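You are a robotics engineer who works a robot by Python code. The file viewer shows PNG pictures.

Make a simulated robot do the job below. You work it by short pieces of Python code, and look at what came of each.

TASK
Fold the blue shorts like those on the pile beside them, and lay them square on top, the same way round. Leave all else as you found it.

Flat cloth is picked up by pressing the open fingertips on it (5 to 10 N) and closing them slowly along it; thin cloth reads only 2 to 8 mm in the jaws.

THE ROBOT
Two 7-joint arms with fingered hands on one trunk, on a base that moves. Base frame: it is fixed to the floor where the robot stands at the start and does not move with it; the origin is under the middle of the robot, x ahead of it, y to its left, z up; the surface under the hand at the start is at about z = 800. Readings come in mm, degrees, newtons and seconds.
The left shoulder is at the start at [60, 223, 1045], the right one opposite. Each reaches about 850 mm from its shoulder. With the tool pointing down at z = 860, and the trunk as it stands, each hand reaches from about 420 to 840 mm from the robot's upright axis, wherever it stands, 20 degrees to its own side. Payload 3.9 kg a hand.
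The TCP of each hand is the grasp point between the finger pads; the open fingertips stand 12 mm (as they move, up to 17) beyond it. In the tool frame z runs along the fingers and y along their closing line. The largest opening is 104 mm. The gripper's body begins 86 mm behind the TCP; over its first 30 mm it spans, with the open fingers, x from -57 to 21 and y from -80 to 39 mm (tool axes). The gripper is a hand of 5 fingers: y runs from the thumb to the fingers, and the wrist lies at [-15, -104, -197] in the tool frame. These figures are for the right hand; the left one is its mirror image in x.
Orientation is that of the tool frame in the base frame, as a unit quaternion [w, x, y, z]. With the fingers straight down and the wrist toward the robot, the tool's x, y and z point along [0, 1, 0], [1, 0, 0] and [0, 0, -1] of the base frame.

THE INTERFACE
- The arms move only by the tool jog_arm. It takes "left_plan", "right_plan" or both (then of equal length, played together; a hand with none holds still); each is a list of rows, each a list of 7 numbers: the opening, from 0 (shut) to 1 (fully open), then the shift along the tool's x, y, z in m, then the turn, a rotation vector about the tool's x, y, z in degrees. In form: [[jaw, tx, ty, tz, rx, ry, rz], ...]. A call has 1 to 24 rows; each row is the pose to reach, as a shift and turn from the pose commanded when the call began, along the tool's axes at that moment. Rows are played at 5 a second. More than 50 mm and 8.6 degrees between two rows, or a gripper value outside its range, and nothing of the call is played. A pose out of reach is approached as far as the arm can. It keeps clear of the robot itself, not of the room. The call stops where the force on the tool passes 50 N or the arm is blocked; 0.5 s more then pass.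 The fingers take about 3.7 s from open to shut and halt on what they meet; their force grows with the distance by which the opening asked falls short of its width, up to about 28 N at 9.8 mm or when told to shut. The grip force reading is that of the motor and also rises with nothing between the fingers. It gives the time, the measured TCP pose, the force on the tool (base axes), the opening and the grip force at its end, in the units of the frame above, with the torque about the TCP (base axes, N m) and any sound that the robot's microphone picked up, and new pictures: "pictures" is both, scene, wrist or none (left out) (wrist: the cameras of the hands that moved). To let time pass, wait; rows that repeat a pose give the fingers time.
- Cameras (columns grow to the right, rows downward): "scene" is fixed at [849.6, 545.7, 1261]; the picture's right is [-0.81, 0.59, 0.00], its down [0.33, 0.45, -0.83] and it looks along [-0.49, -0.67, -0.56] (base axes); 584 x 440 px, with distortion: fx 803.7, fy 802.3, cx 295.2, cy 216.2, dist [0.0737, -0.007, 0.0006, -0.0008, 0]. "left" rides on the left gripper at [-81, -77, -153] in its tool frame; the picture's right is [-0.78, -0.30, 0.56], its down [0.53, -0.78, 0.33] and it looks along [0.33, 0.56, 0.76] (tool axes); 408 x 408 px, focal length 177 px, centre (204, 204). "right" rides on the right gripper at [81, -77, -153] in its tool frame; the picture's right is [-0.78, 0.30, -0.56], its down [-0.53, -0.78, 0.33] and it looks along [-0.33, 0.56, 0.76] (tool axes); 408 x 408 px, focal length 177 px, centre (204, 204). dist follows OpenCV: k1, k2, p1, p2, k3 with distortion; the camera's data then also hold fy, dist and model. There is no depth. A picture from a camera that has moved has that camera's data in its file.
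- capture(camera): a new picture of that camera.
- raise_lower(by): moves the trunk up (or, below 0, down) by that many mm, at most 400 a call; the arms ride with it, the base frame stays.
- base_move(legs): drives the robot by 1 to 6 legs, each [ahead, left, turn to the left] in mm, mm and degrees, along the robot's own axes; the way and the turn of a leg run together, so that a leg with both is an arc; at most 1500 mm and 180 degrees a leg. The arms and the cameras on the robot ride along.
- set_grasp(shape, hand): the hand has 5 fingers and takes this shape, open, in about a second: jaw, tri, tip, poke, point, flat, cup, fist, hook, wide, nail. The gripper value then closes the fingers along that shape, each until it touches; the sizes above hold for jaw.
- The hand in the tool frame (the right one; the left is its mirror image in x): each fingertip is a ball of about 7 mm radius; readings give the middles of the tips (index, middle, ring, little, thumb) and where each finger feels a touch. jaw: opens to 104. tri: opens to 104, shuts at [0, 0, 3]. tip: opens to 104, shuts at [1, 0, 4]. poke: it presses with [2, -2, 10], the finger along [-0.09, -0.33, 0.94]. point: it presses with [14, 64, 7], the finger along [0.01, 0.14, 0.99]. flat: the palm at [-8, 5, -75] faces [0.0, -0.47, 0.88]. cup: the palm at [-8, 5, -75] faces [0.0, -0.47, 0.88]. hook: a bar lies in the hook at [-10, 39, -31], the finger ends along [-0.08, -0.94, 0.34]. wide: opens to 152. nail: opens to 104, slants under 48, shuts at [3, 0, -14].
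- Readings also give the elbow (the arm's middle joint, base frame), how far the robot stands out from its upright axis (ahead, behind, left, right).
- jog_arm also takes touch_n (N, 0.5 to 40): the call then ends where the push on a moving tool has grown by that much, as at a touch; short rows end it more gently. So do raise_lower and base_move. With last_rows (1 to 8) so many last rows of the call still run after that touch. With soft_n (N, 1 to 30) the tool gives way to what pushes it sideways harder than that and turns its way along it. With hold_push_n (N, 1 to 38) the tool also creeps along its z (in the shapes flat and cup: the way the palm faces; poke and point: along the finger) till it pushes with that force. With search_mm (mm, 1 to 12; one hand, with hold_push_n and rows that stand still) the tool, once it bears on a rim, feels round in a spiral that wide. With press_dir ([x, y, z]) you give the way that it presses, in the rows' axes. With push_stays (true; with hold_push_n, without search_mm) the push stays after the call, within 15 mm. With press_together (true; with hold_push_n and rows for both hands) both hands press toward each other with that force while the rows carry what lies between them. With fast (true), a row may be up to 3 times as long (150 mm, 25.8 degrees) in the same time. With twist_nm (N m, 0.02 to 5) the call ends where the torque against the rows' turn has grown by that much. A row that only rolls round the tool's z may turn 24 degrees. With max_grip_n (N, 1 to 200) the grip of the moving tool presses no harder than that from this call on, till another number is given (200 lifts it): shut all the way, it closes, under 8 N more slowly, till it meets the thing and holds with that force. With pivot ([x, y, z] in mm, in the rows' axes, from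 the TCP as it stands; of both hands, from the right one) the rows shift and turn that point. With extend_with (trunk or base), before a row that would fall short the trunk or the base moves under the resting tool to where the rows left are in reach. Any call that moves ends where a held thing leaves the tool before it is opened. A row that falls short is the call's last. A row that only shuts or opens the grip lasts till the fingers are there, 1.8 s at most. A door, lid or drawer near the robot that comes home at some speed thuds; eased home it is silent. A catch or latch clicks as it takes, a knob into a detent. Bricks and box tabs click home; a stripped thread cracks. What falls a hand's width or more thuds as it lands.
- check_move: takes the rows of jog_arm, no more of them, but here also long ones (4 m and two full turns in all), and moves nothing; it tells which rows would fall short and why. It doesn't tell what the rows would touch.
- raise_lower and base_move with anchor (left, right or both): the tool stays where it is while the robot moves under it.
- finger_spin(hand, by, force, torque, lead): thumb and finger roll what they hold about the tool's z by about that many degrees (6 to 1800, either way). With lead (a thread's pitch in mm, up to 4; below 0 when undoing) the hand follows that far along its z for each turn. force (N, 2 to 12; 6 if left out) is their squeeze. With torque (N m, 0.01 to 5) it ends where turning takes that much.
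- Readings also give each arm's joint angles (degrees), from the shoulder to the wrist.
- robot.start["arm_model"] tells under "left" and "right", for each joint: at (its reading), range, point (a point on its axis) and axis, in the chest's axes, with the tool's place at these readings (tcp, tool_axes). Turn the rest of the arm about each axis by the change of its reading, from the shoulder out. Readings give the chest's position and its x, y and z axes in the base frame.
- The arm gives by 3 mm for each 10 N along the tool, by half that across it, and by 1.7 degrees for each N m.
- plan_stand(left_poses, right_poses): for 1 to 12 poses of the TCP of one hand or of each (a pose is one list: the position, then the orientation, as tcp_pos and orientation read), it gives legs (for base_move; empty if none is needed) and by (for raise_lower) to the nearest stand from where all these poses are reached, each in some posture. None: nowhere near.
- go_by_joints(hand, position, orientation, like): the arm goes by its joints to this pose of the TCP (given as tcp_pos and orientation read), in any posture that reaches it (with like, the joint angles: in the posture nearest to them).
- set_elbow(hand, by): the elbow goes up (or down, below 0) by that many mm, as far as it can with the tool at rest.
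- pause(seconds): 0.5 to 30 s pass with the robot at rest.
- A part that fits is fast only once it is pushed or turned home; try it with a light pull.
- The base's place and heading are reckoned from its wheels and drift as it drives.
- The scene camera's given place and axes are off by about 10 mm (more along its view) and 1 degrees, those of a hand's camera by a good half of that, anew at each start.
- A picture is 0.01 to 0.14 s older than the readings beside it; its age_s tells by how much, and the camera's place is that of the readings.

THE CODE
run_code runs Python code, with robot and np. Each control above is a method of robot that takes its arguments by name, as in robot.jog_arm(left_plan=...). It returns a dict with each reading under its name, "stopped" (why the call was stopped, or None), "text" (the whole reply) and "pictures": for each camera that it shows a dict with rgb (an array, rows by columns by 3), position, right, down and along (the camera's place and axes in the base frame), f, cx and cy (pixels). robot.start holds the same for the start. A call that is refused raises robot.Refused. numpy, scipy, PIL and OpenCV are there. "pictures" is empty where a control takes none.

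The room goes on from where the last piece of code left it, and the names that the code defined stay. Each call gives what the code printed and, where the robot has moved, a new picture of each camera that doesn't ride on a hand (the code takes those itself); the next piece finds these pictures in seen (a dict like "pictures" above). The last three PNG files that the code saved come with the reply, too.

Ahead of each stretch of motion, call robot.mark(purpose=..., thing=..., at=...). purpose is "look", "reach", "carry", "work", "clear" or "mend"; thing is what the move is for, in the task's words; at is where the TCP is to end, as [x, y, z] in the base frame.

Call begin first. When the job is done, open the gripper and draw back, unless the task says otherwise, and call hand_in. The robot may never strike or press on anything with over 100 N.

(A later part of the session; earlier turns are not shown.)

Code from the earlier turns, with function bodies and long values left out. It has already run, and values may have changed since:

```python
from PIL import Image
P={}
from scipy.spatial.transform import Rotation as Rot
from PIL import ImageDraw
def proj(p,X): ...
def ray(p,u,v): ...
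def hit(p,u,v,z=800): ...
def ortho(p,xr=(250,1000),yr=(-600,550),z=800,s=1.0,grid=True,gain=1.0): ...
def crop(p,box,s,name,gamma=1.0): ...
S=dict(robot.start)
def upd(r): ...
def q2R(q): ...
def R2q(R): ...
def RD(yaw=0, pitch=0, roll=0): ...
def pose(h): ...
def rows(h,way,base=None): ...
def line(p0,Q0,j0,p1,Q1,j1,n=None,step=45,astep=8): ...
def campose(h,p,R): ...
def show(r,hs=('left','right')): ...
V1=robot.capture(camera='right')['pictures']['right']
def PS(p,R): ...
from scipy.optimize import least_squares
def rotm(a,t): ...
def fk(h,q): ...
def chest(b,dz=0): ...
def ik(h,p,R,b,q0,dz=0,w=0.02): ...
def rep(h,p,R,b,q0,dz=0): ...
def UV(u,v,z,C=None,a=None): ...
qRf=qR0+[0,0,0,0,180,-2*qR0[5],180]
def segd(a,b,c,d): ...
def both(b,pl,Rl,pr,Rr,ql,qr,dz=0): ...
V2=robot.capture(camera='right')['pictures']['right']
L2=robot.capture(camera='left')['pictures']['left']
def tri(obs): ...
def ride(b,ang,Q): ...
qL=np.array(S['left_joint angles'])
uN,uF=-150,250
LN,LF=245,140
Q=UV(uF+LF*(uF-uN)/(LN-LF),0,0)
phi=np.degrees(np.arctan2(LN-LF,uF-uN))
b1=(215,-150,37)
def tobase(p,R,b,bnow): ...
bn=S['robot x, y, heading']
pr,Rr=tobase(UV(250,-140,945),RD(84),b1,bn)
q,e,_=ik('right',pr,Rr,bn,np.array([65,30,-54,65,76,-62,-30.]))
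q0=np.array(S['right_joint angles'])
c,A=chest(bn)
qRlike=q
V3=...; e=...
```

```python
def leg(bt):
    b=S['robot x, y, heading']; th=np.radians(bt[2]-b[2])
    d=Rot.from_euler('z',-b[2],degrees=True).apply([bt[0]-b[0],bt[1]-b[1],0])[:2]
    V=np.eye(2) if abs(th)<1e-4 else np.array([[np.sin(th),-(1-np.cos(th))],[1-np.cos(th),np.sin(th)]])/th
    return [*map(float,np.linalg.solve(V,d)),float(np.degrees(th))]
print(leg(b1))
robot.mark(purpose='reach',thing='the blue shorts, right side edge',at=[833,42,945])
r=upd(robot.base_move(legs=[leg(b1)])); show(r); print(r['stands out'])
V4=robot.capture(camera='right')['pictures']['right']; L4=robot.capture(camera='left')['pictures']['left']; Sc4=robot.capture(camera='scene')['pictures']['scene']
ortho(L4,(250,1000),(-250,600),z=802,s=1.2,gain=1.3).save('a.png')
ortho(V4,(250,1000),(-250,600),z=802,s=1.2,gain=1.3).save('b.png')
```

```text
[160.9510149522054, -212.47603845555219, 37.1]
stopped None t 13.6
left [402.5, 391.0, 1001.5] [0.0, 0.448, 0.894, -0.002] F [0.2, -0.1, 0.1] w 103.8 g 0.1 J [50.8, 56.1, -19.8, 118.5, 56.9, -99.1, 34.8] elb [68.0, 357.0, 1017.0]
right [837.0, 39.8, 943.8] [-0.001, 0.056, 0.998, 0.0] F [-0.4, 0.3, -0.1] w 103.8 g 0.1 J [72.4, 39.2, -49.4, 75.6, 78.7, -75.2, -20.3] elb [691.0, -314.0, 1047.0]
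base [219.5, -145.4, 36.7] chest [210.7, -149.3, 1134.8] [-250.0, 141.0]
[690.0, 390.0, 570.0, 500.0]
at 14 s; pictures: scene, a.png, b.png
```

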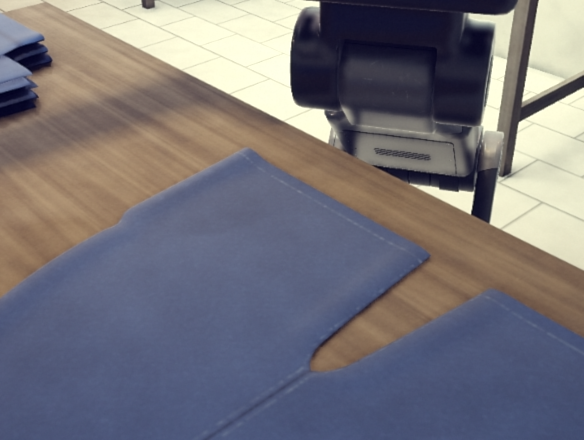

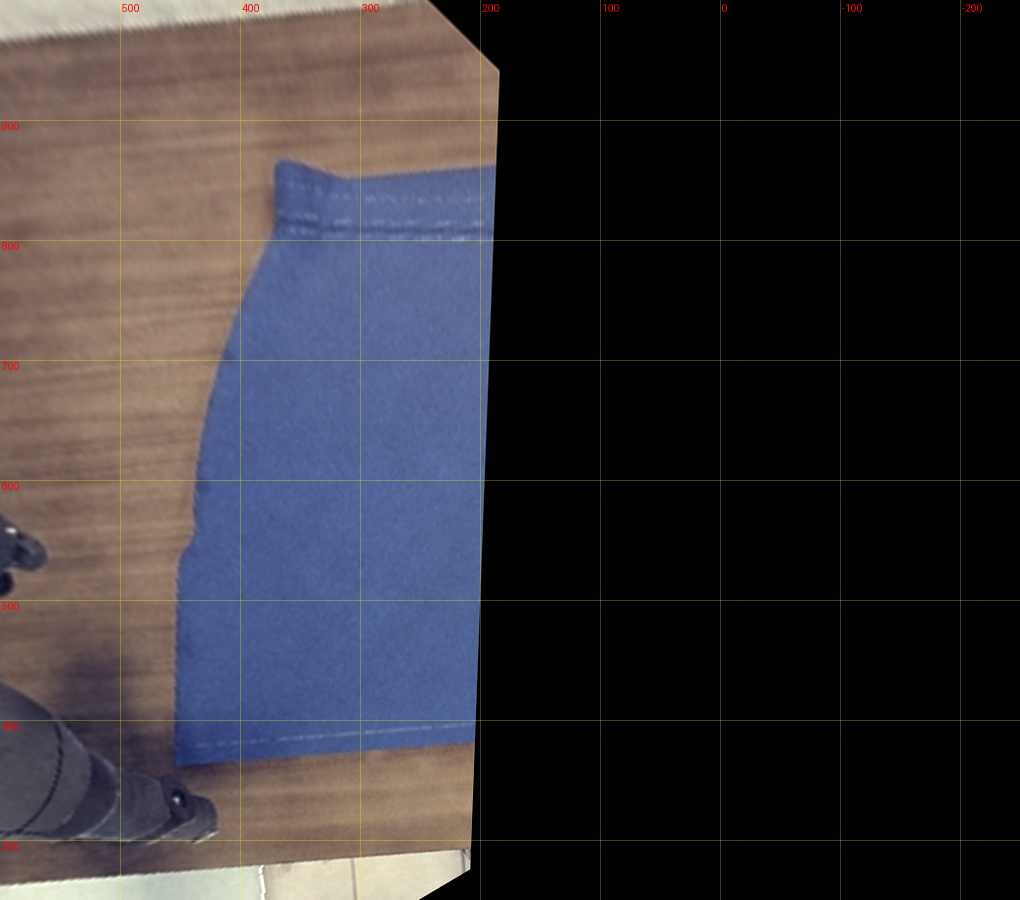

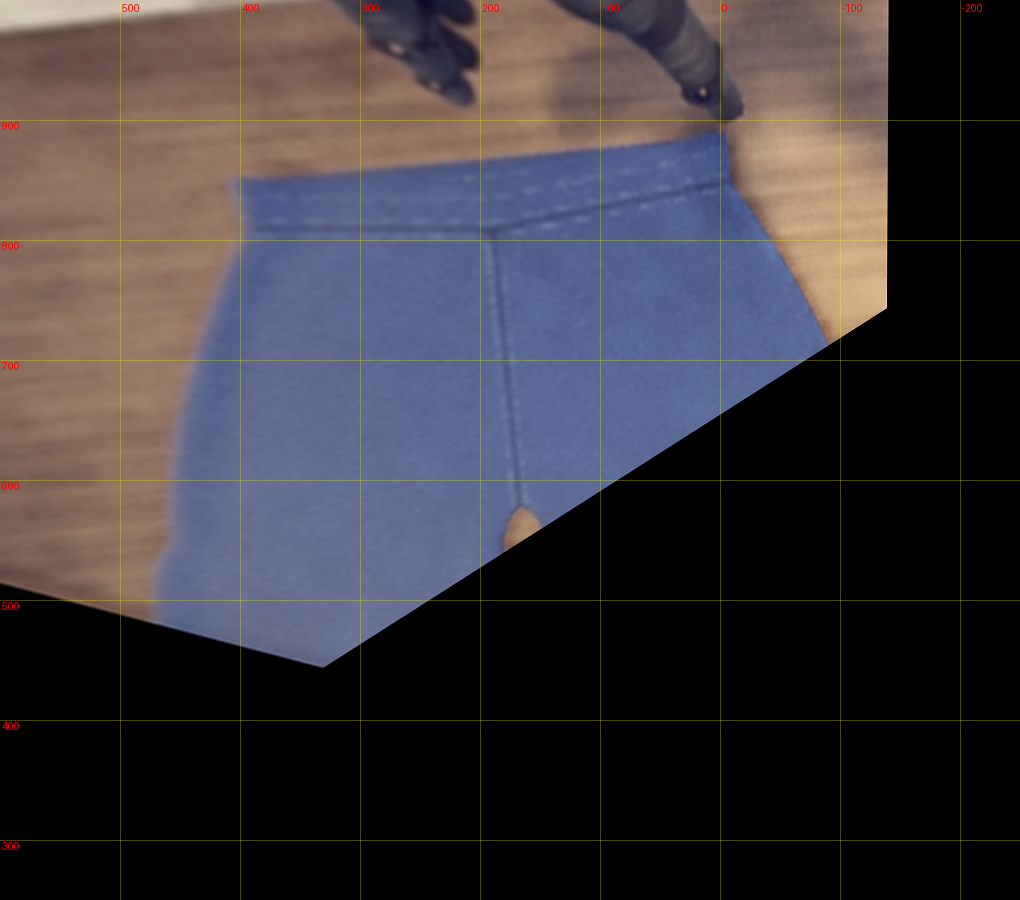

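```python
def tips(h,St=None):
    St=St or S; return np.array(St[h+'_tcp_pos'])+q2R(St[h+'_orientation']).apply(np.array(St[h+'_fingertips']))
def overlay(p,h,box,s,name,St=None,gamma=0.6):
    im=Image.fromarray((255*(p['rgb']/255.)**gamma).astype('u1')).crop(box); im=im.resize((im.width*s,im.height*s),Image.BICUBIC); D=ImageDraw.Draw(im)
    uv,z=proj(p,tips(h,St))
    for (u,v),zz in zip(uv,z):
        rr=7*p['f']/zz*s; x=(u+.5-box[0])*s; y=(v+.5-box[1])*s; D.ellipse([x-rr,y-rr,x+rr,y+rr],outline='red')
    im.save(name)
overlay(L4,'left',(150,160,270,330),6,'a.png'); overlay(V4,'right',(160,160,280,330),6,'b.png')
crop(V4,(0,0,408,408),3,'c.png',0.8)
```

```text
at 14 s; pictures: a.png, b.png, c.png
```

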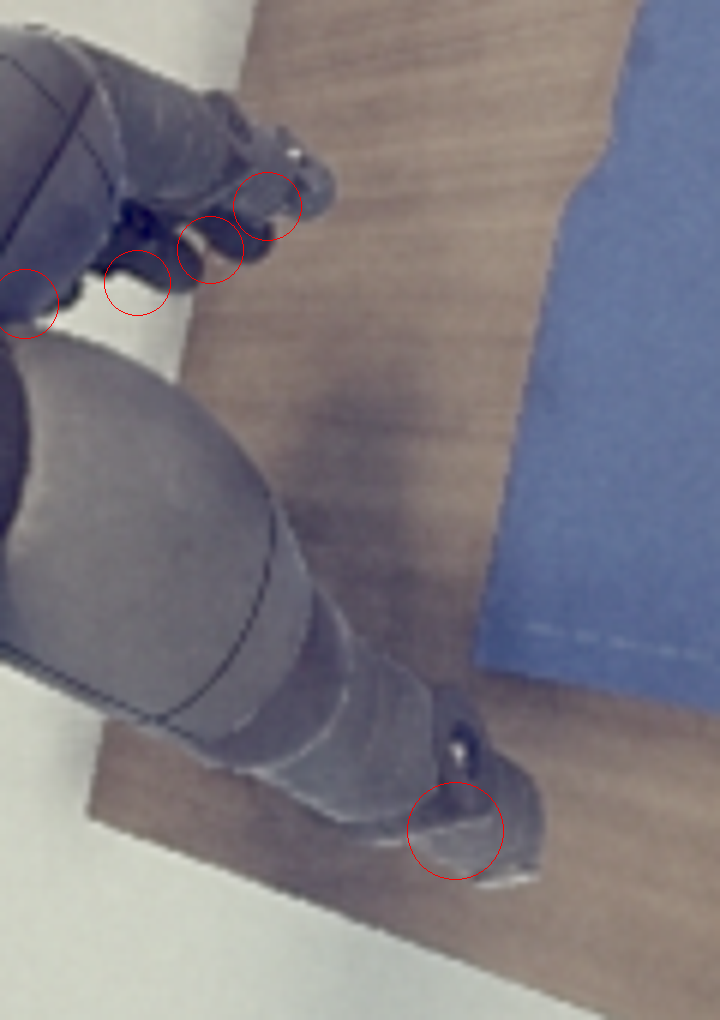

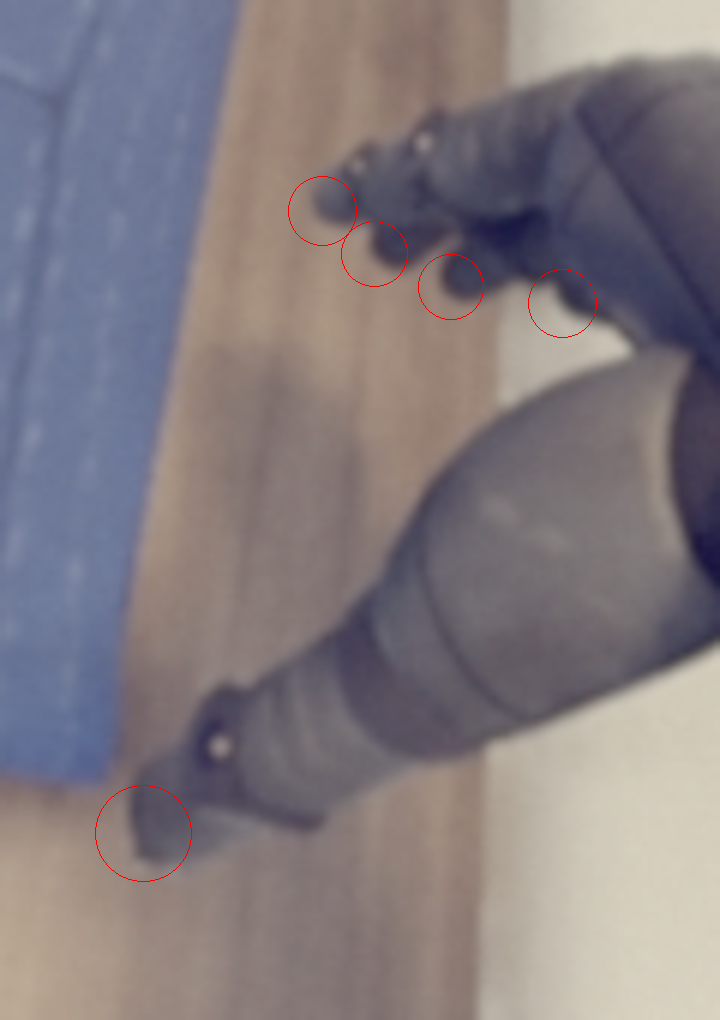

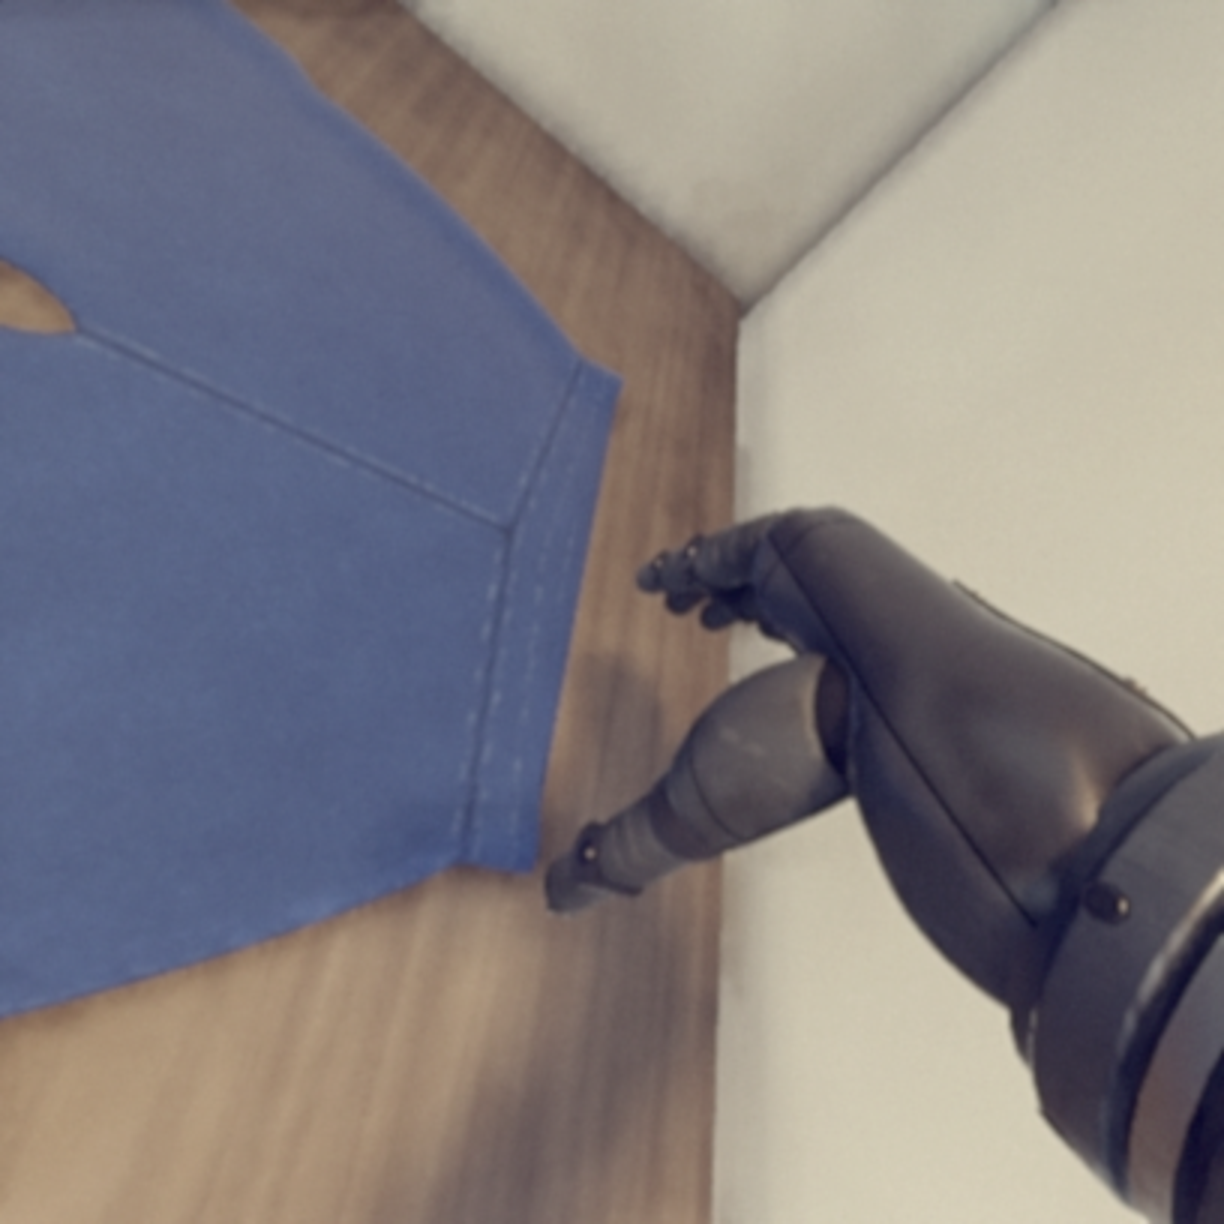

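```python
def two(wl,wr,**kw):
    kw=dict(kw)
    if wl is not None: kw['left_plan']=rows('left',wl,kw.pop('bl',None))
    if wr is not None: kw['right_plan']=rows('right',wr,kw.pop('br',None))
    return kw
def chk(wl,wr):
    t=robot.check_move(**two(wl,wr))['text']; t=[l for l in t.split('\n') if 'fingertips' not in l]; print(t); return 'every row is in reach' in t[0]
pl=UV(-150,-258,875); pr=np.array([850,32,880])
wl=line(*pose('left'),1,pl,RD(-68),0.62); wr=line(*pose('right'),1,pr,RD(88),0.62,n=len(wl))
if chk(wl,wr):
    robot.mark(purpose='reach',thing='the blue shorts, hem and waist corners of the right edge',at=list(map(float,pl)))
    r=upd(robot.jog_arm(**two(wl,wr))); show(r)
    V5=robot.capture(camera='right')['pictures']['right']; L5=robot.capture(camera='left')['pictures']['left']; Sc5=robot.capture(camera='scene')['pictures']['scene']; S5=dict(S)
    crop(L5,(0,0,408,408),3,'a.png',0.8); crop(V5,(0,0,408,408),3,'b.png',0.8)
```

```text
['every row is in reach']
stopped None t 17.7
left [443.9, -110.8, 876.0] [-0.001, 0.982, 0.191, 0.002] F [0.1, 0.0, 0.1] w 66.0 g 0.1 J [49.9, 6.6, -67.2, 126.7, 60.2, -88.3, -3.7] elb [289.0, 211.0, 909.0]
right [849.3, 32.2, 880.3] [0.001, 0.019, 1.0, -0.002] F [0.0, -0.1, -0.4] w 67.0 g 0.1 J [67.1, 38.0, -49.1, 69.8, 80.1, -70.9, -31.5] elb [683.0, -313.0, 1022.0]
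base [219.6, -145.4, 36.7] chest [211.4, -151.0, 1134.3] [-250.0, 141.0]
at 18 s; pictures: scene, a.png, b.png
```

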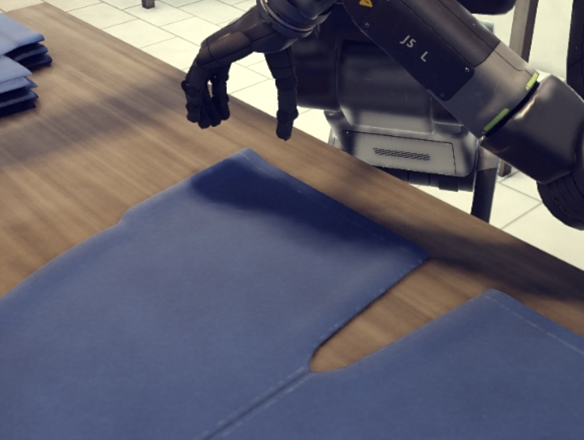

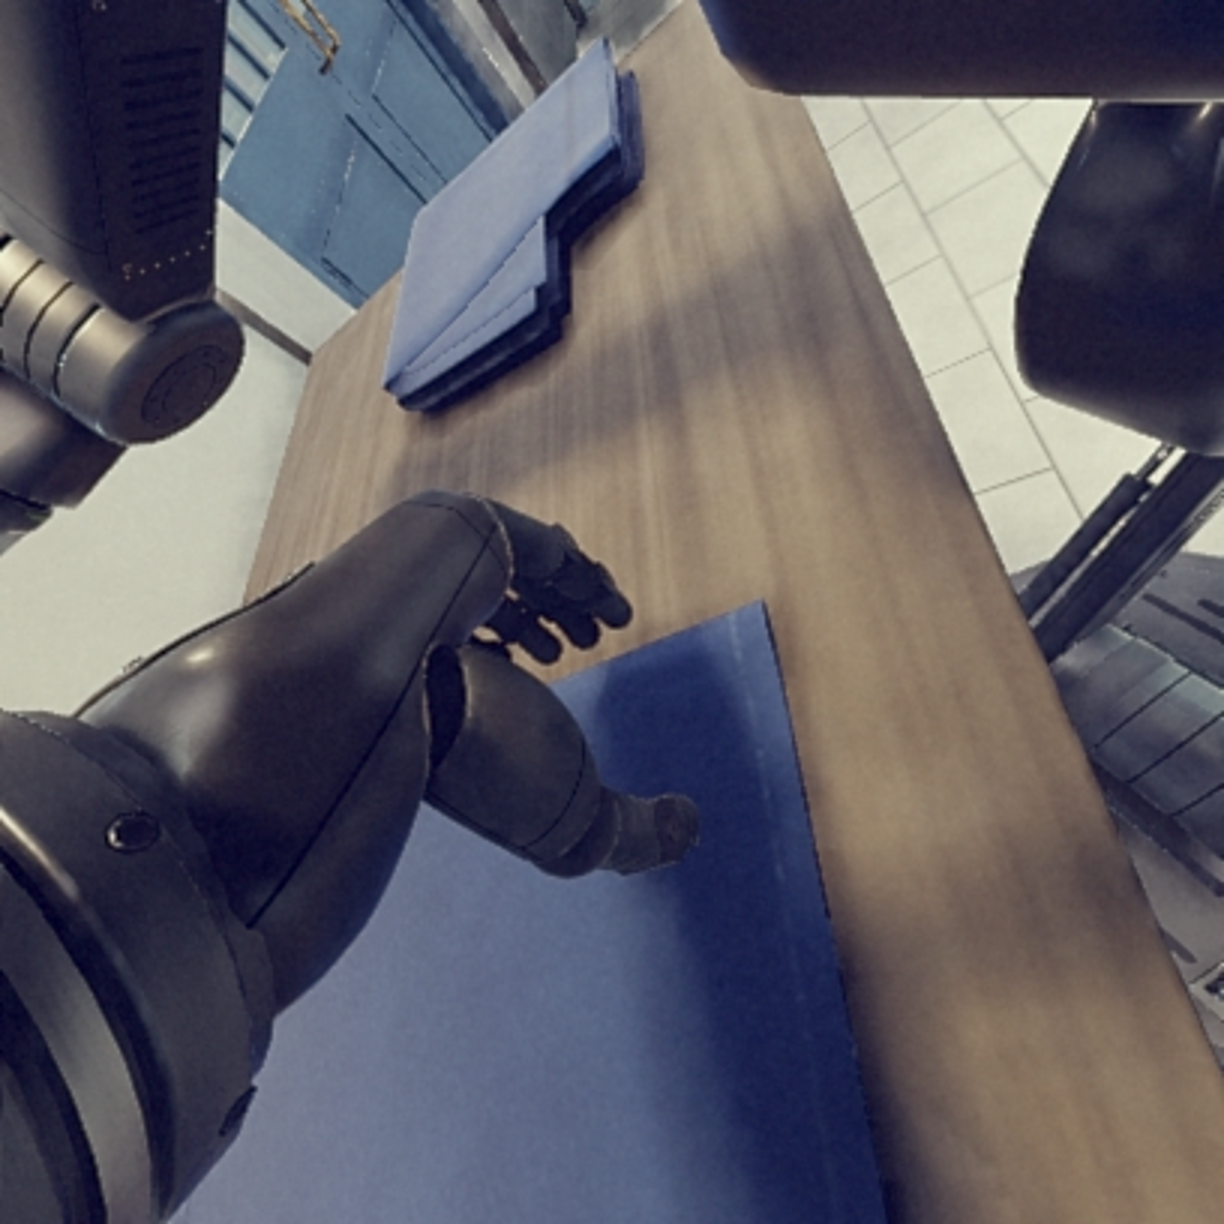

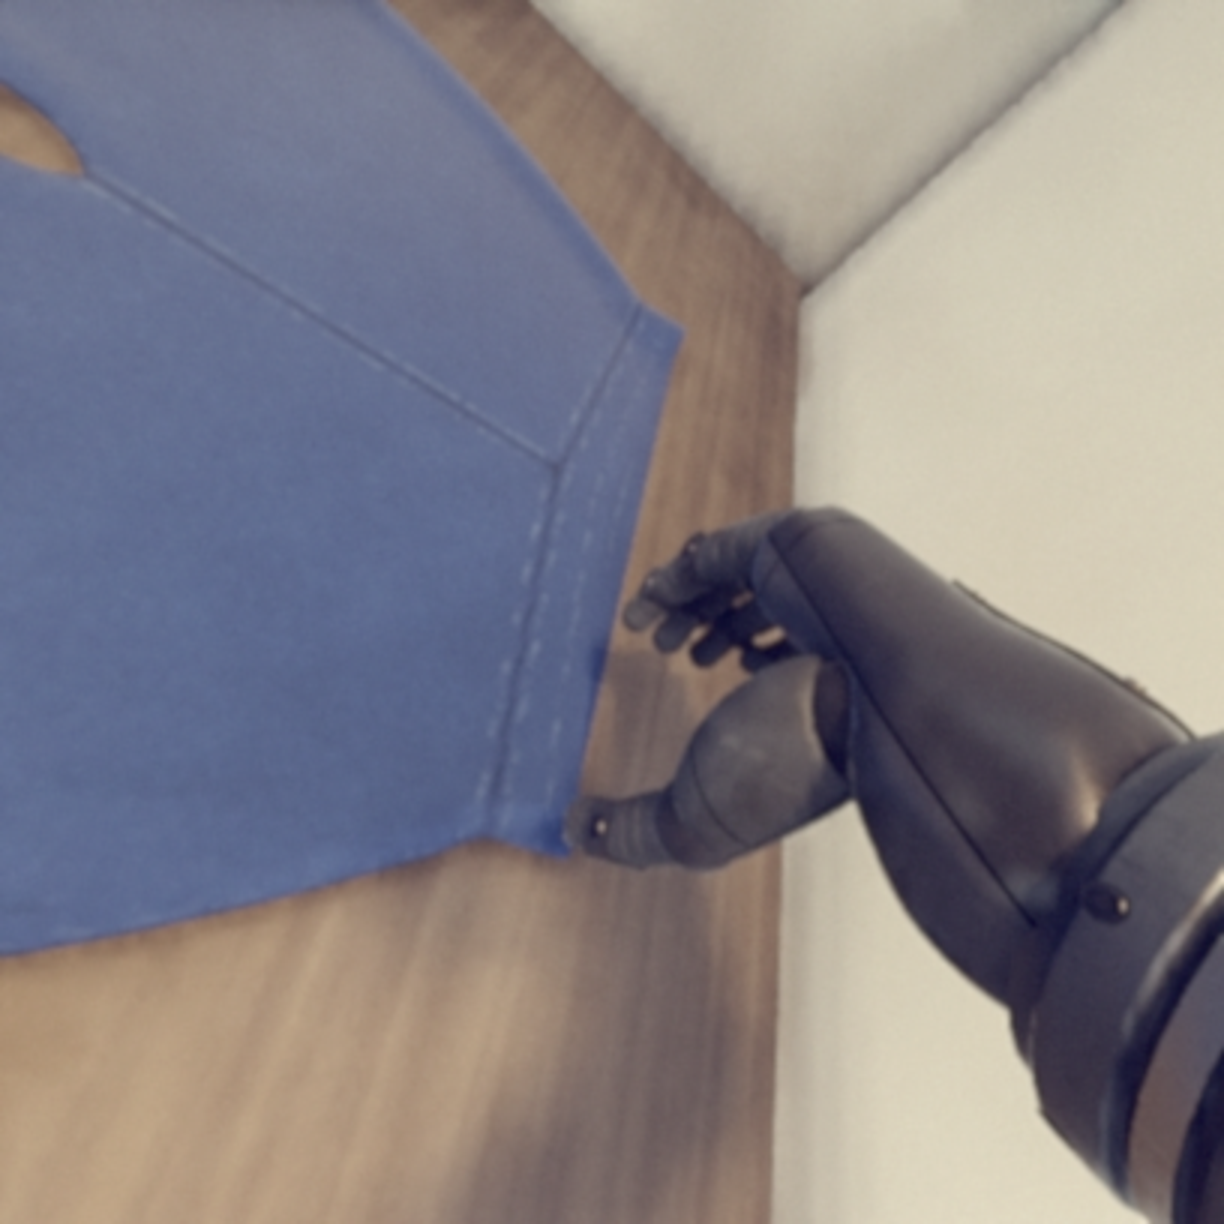

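```python
def px(x,y,s,o=(0,0)): return np.array([(x+.5)/s-.5+o[0],(y+.5)/s-.5+o[1]])
def fo(p,x,y,z): return proj(p,[x,y,z])[0]
L0,R0c=P['left'],P['right']
OBS=[]
def add(p,cam,ep,d,s=None):
    for k,v in d.items(): OBS.append((p,cam,ep,k,px(*v,s) if s else v))
add(L0,'left',0,dict(cr=(615,294),ju=(478,190),wl=(344,272),wr=(590,26),hl=(404,735),tl=(222,350)),2)
add(R0c,'right',0,dict(ju=(184,123),wr=(376,218),hr=(343,733)),2)
add(V3,'right',0,dict(cr=(177,124),ju=(366,165),wl=(357,64),wr=(457,292),pf=(553,698)),2)
add(V4,'right',1,dict(cr=(77,328),ju=(511,530),wl=(622,382),wr=(533,872),tl=(740,318)),3)
add(V5,'right',1,dict(cr=(85,174),ju=(558,467),wl=(683,330),wr=(570,855),tl=(802,296)),3)
add(L5,'left',1,dict(hr=(763,601),tr=(312,357),pw=(620,146),pc=(605,39),pf=(385,387),ph=(547,282)),3)
add(V1,'right',0,dict(tr=(584,220),pw=(440,800),pc=(641,748),pf=(272,334),ph=(245,702),pg=(612,460)),3)
add(V2,'right',0,dict(pw=fo(V2,496,-565,838),pc=fo(V2,516,-758,838),pf=fo(V2,759,-457,838),ph=fo(V2,554,-461,838),pg=fo(V2,784,-735,838)))
add(L2,'left',0,dict(cr=fo(L2,569.3,155.7,802),ju=fo(L2,797,176.4,802),wl=fo(L2,857,378,802),wr=fo(L2,886,-16,802),hl=fo(L2,351.4,455,802),il=fo(L2,378,173,802)))
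add(L4,'left',1,dict(wl=fo(L4,867.5,369,802),hl=fo(L4,361.7,452.5,802),tn=px(88,817,6,(150,160))))
add(P['scene'],'scene',0,dict(cr=(621,738),hr=(495,296),ir=(860,513),il=(978,578)),2)
add(P['scene'],'scene',0,dict(pw=(353,318),ph=(258,595)),8)
TIPO=[(L4,'left',0,px(305,190,6,(150,160))),(L4,'left',4,px(497,830,6,(150,160))),(V4,'right',0,px(345,198,6,(160,160))),(V4,'right',4,px(175,822,6,(160,160)))]
def corr(p,x):
    A=np.array([p['right'],p['down'],p['along']]).T; B=A@Rot.from_rotvec(np.radians(x[3:])).as_matrix()
    q=dict(p); q.update(position=p['position']+A@x[:3],right=B[:,0],down=B[:,1],along=B[:,2]); return q
def odo(X,o):
    c=np.array([220,-145,0]); return Rot.from_euler('z',o[2],degrees=True).apply(X-c)+c+[o[0],o[1],0]
names=sorted({o[3] for o in OBS})
X0=[]
for n in names:
    o=[o for o in OBS if o[3]==n][0]; X0.append(hit(o[0],*o[4],838 if n[0]=='p' else 802))
tipc={}
for h in ('left','right'):
    St=robot.start; c=P[h]; tipc[h]=tips(h,St)
def res(x):
    cam=dict(left=x[0:6],right=x[6:12],scene=x[12:18]); o=x[18:21]; vo=x[21:27].reshape(2,3); zt=x[27]; X=dict(zip(names,x[28:].reshape(-1,3))); r=[]
    for p,c,ep,n,uv in OBS:
        r+=list((proj(corr(p,cam[c]),odo(X[n],o) if ep else X[n])[0]-uv)/(1.5 if c=='scene' else 0.8))
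    for _,h,i,uv in TIPO:
        off=vo[0 if i==0 else 1]*[1,1 if h=='right' else -1,1]
        r+=list((proj(corr(P[h],cam[h]),tipc[h][i]+off)[0]-uv)/0.8)
    r+=list(x[0:3]/4)+list(x[3:6]/.45)+list(x[6:9]/4)+list(x[9:12]/.45)+list(x[12:15]/9)+list(x[15:18]/.8)+list(o/[6,6,.6])+list(vo.ravel()/2)+[(zt-800)/4]
    for n in names:
        if n[0]=='t': r.append((X[n][2]-zt)/1)
        elif n in('cr','ju','hl','hr','il','ir'): r.append((X[n][2]-zt-3)/2.5)
    r.append((X['pg'][2]-X['pf'][2])/4)
    return np.array(r)
sol=least_squares(res,np.r_[np.zeros(27),800,np.ravel(X0)],loss='soft_l1'); x=sol.x
CAM=dict(left=x[0:6],right=x[6:12],scene=x[12:18]); O1=x[18:21]; XW=dict(zip(names,x[28:].reshape(-1,3)))
np.set_printoptions(suppress=True,precision=1,linewidth=160)
print(CAM,O1,x[21:28],np.sqrt(np.mean(sol.fun[:2*len(OBS)]**2)))
for n in names: print(n,XW[n],odo(XW[n],O1))
print([(o[3],o[1],np.round(e,1)) for o,e in zip(OBS,sol.fun[:2*len(OBS)].reshape(-1,2)) if np.hypot(*e)>1.8])
crop(L5,(115,5,225,145),8,'a.png',0.6)
```

```text
{'left': array([-3.6,  1.7, -0.2, -0. , -0.6, -0.4]), 'right': array([-6.1,  1. , -4.8,  0. ,  0.4,  0. ]), 'scene': array([-9.1, -4.3,  4. ,  0.4, -0.1,  0.6])} [-1.   2.8 -0.9] [  0.7   1.3   0.2  -2.    0.4  -0.6 800.4] 0.7663884134813268
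cr [571.9 164.2 804.5] [575.6 161.6 804.5]
hl [351.8 459.1 803.3] [360.  459.8 803.3]
hr [ 416.3 -171.4  805.9] [ 414.9 -171.6  805.9]
il [381.1 178.2 803. ] [385.  178.5 803. ]
ir [389.4 111.6 803.4] [392.3 111.8 803.4]
ju [797.9 187.7 807.5] [802.  181.6 807.5]
pc [ 515.  -754.   837.7] [ 504.7 -755.6  837.7]
pf [ 753.4 -451.2  841.9] [ 747.7 -456.5  841.9]
pg [ 780.5 -729.   842.3] [ 770.6 -734.7  842.3]
ph [ 553.7 -456.6  835.5] [ 547.9 -458.9  835.5]
pw [ 494.6 -562.1  835.4] [ 487.2 -563.4  835.4]
tl [966.5 691.9 799.7] [978.3 683.3 799.7]
tn [245.2 617.7 800.4] [255.9 620.1 800.4]
tr [1113.4 -752.3  800.3] [1103.  -763.1  800.3]
wl [835.  380.  822.3] [842.  373.4 822.3]
wr [880.6  -0.8 811.7] [881.8  -8.  811.7]
[('tl', 'left', array([ 1.1, -1.5])), ('ju', 'right', array([1., 3.])), ('ju', 'right', array([-1.6,  1.1])), ('tl', 'right', array([ 1.2, -2.2])), ('hr', 'scene', array([-2.7,  0.1]))]
at 18 s; pictures: a.png
```

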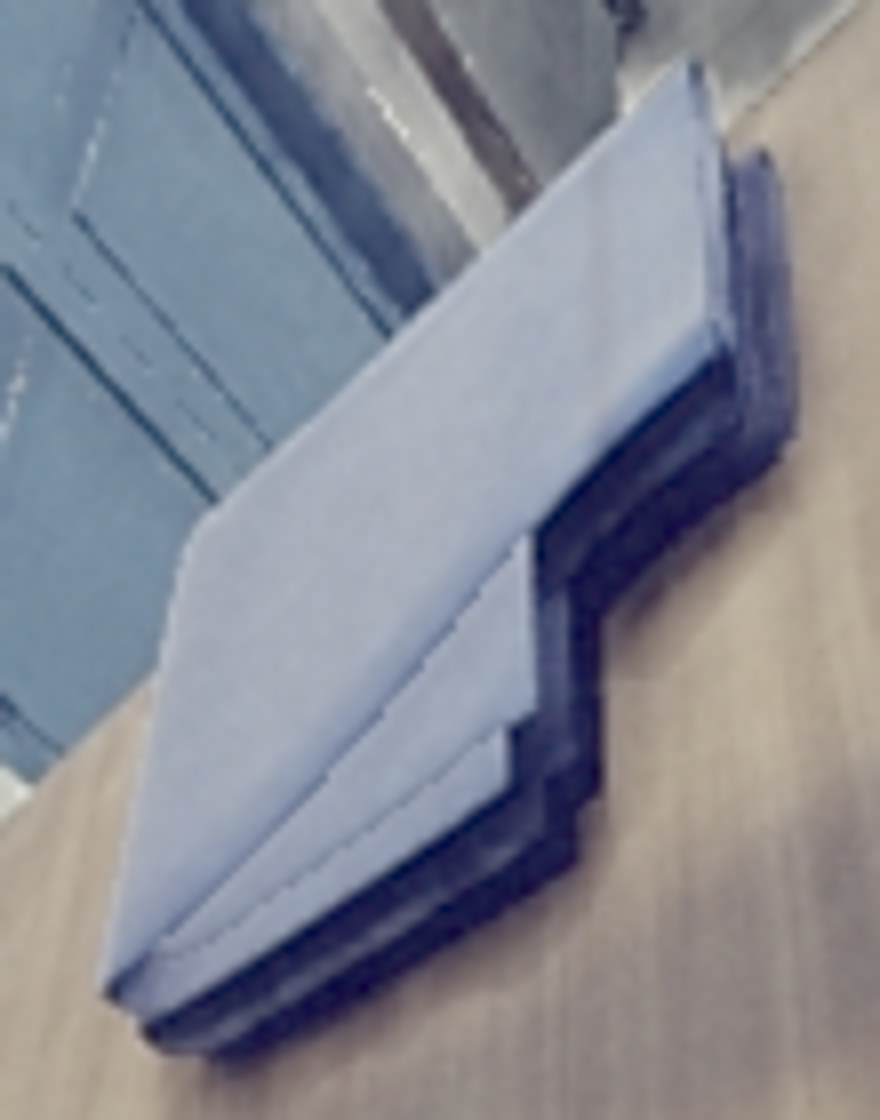

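```python
def cap(c):
    p=robot.capture(camera=c)['pictures'][c]; return corr(p,CAM[c])
def tile(lst,name):
    ims=[Image.fromarray((255*(p['rgb']/255.)**g).astype('u1')).crop(b).resize((500,500),Image.BICUBIC) for p,b,g in lst]
    W=Image.new('RGB',(500*min(3,len(ims)),500*((len(ims)+2)//3)))
    for i,im in enumerate(ims): W.paste(im,(500*(i%3),500*(i//3)))
    W.save(name)
def around(p,X,r):
    u,v=proj(p,X)[0]; return (int(u-r),int(v-r),int(u+r),int(v+r))
tile([(L0,around(L0,XW['wl'],25),.7),(L0,around(L0,XW['wr'],25),.7),(L4,around(L4,XW['wl'],25),.7),(V5,around(V5,XW['wr'],35),.7),(V3,around(V3,XW['wr'],25),.7),(Sc5,(380,220,520,360),.6)],'a.png')
def omark(p,xr,yr,z,s,pts,name,gain=1.4):
    im=ortho(p,xr,yr,z,s,gain=gain); D=ImageDraw.Draw(im)
    for q in pts:
        x=(yr[1]-q[1])*s; y=(xr[1]-q[0])*s; D.ellipse([x-7*s,y-7*s,x+7*s,y+7*s],outline='red')
    im.save(name)
omark(corr(L5,CAM['left']),(350,600),(-230,20),803,3,tips('left'),'b.png')
omark(corr(V5,CAM['right']),(700,950),(-100,150),807,3,tips('right'),'c.png')
print(S['left_fingertips'],S['right_fingertips'])
```

```text
[[-4.8, 38.8, 4.7], [11.4, 38.3, 3.9], [26.4, 40.6, 0.2], [42.8, 41.8, -12.5], [-0.1, -39.8, 3.0]] [[6.5, 39.0, 3.4], [-11.4, 38.8, 4.2], [-27.3, 39.7, -0.2], [-42.9, 42.7, -12.3], [-1.2, -40.7, 2.9]]
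at 18 s; pictures: a.png, b.png, c.png
```

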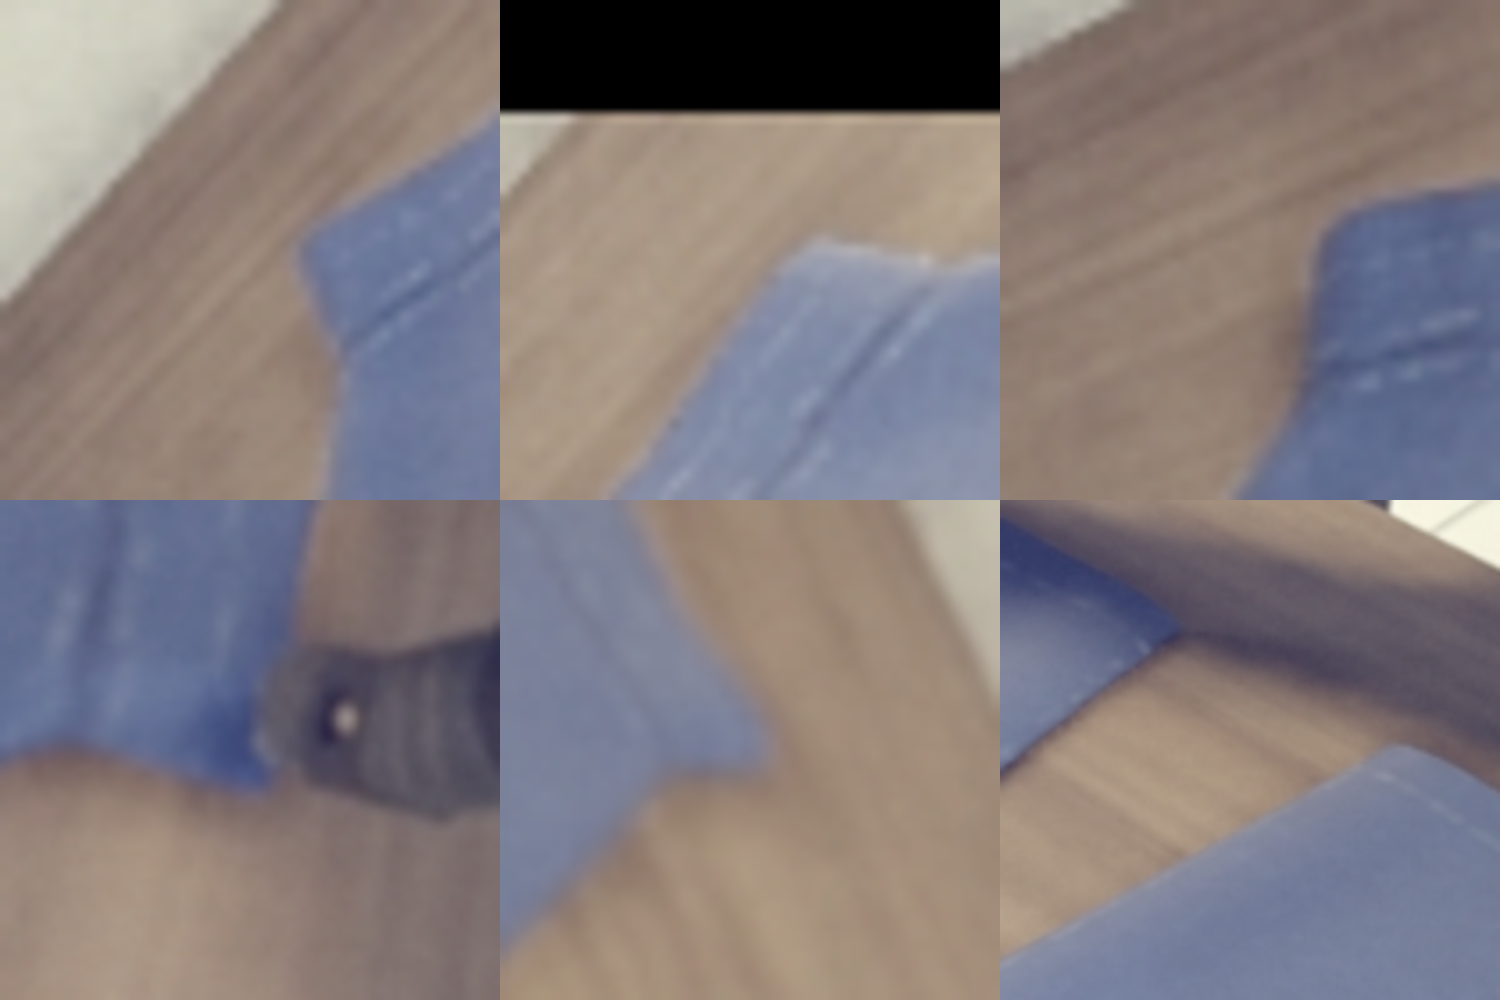

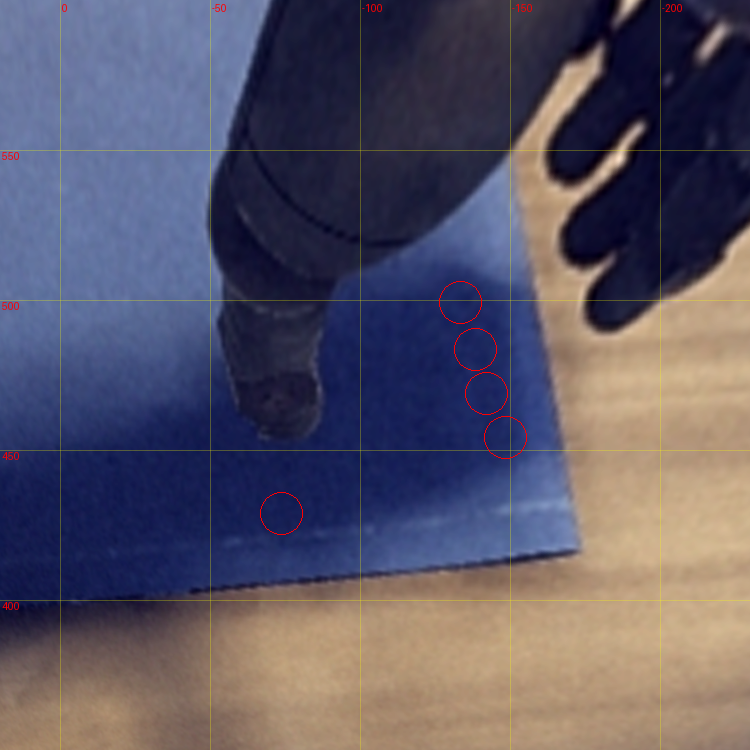

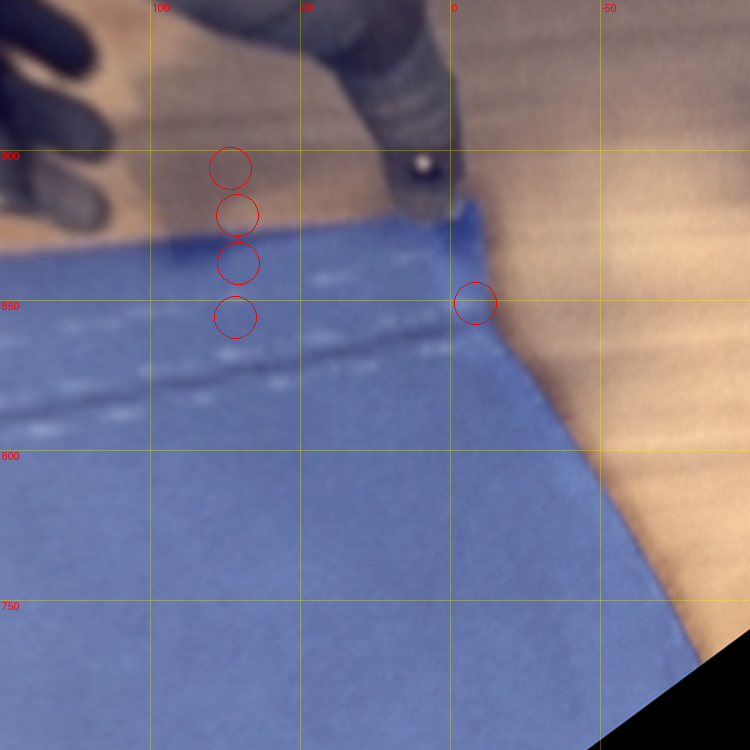

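```python
robot.mark(purpose='reach',thing='the blue shorts, hem and waist corners of the right edge',at=[447,-137,813])
r=upd(robot.set_elbow(hand='left',by=55)); show(r,['left'])
pl=np.array([447,-137,823.]); pr=np.array([853,19,826.]); Rl=RD(-76,-2); Rr=RD(90,4)
wl=line(*pose('left'),.62,pl,Rl,0.58,n=4); wr=line(*pose('right'),.62,pr,Rr,0.58,n=4)
if chk(wl,wr):
    r=upd(robot.jog_arm(**two(wl,wr))); show(r)
    V6=cap('right'); L6=cap('left')
    omark(L6,(380,560),(-230,-50),803,4,tips('left'),'b.png')
    omark(V6,(760,940),(-70,110),807,4,tips('right'),'c.png')
```

```text
stopped None t 18.5
left [444.3, -110.8, 876.2] [-0.001, 0.982, 0.191, 0.002] F [0.1, -0.1, -0.1] w 66.0 g 0.1 J [60.9, 10.3, -76.0, 126.6, 64.4, -77.2, 2.0] elb [305.0, 248.0, 959.0]
base [219.6, -145.4, 36.7] chest [211.3, -151.0, 1135.8] [-250.0, 141.0]
['every row is in reach']
stopped None t 19.8
left [446.6, -137.0, 823.4] [-0.014, 0.992, 0.122, -0.004] F [0.0, 0.4, 0.2] w 60.5 g 0.0 J [57.7, 6.7, -82.7, 118.5, 63.3, -73.2, -8.4] elb [309.0, 225.0, 941.0]
right [853.3, 19.5, 825.9] [0.001, -0.002, 0.999, 0.036] F [-0.4, -0.1, -0.4] w 61.0 g 0.0 J [59.2, 38.9, -46.2, 67.3, 84.0, -64.3, -42.2] elb [670.0, -328.0, 994.0]
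base [219.6, -145.4, 36.7] chest [211.3, -151.4, 1135.7] [-250.0, 141.0]
at 20 s; pictures: scene, b.png, c.png
```

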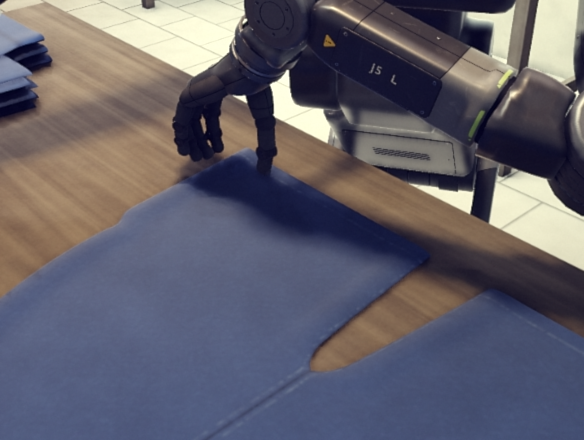

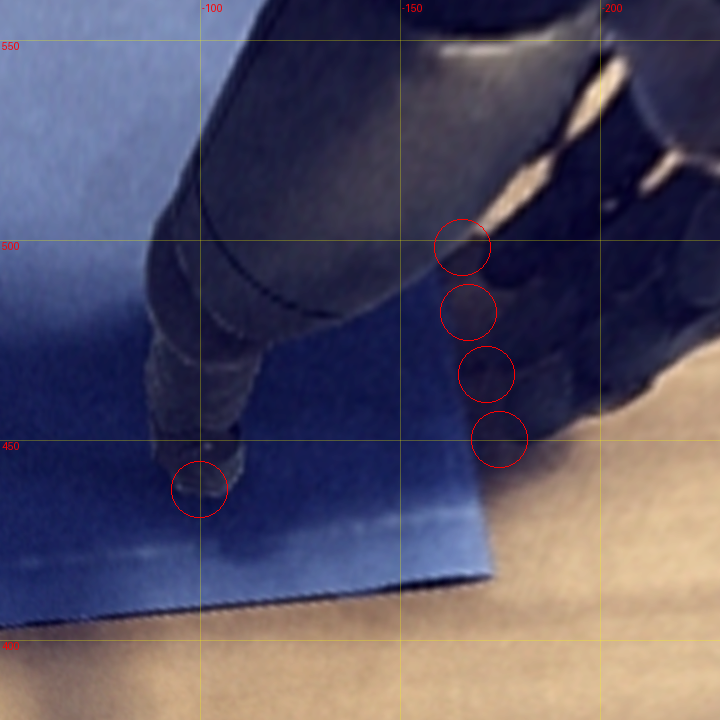

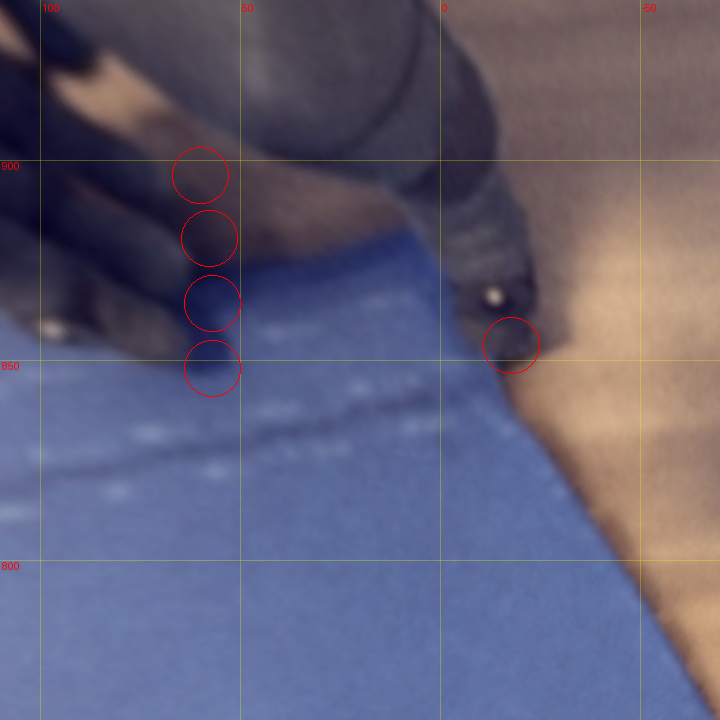

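```python
robot.mark(purpose='reach',thing='the blue shorts, hem and waist corners of the right edge',at=[447,-138,812])
lp=[[.58,0,.001,.004,0,0,0]]*5; rp=[[.58,0.002,-.003,.005,0,0,0]]*5
r=upd(robot.jog_arm(left_plan=lp,right_plan=rp,hold_push_n=6)); print(r['text'])
V7=cap('right'); L7=cap('left')
tile([(L7,(130,160,290,320),.6),(V7,(120,160,280,320),.6),(cap('scene'),(160,80,310,230),.6)],'a.png')
```

```text
time_s: 21.0
left_tcp_pos: [446.8, -138.4, 812.4]
left_orientation: [-0.011, 0.992, 0.122, -0.002]
left_ft_force: [-0.5, 0.4, 6.1]
left_mean force: [0.06, 0.23, 2.51]
left_ft_torque: [-0.18, -0.05, 0.0]
left_width: 60.8
left_finger_force: 0.0
left_shape: jaw
left_fingertips: [[-5.8, 37.7, 4.3], [10.3, 36.6, 4.0], [26.9, 37.8, -0.4], [43.1, 40.0, -11.6], [0.2, -38.2, 2.9]]
left_touch: [[-9.6, 40.4, 11.9], [8.8, 35.5, 11.8], -, -, -]
left_joint angles: [56.6, 7.1, -83.7, 117.5, 62.3, -71.7, -9.6]
left_elbow: [305.0, 224.0, 936.0]
right_tcp_pos: [850.7, 17.5, 815.1]
right_orientation: [0.001, -0.002, 0.999, 0.035]
right_ft_force: [-0.3, -0.1, 6.8]
right_mean force: [-0.01, -0.04, 2.95]
right_ft_torque: [-0.3, 0.01, -0.01]
right_width: 61.2
right_finger_force: 0.1
right_shape: jaw
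right_fingertips: [[5.4, 37.3, 3.9], [-10.9, 37.1, 3.8], [-27.3, 38.2, 0.5], [-43.0, 41.2, -11.8], [-0.1, -37.7, 2.0]]
right_touch: [-, -, -, -, [3.4, -42.0, 11.4]]
right_joint angles: [58.0, 38.7, -46.1, 66.9, 83.9, -63.4, -43.0]
right_elbow: [668.0, -329.0, 989.0]
left joints allow a turn about the tool's z of: [110.0, -60.0]
right joints allow a turn about the tool's z of: [180.0, -50.0]
trunk travel left (down, up): [-250.0, 141.0]
robot x, y, heading: [219.6, -145.4, 36.7]
stands out: [670.0, 390.0, 310.0, 500.0]
chest position: [209.7, -151.6, 1135.8]
chest axes: [[0.8001, 0.5955, -0.0723], [-0.597, 0.8022, 0.0009], [0.0586, 0.0425, 0.9974]]
at 21 s; pictures: scene, a.png
```

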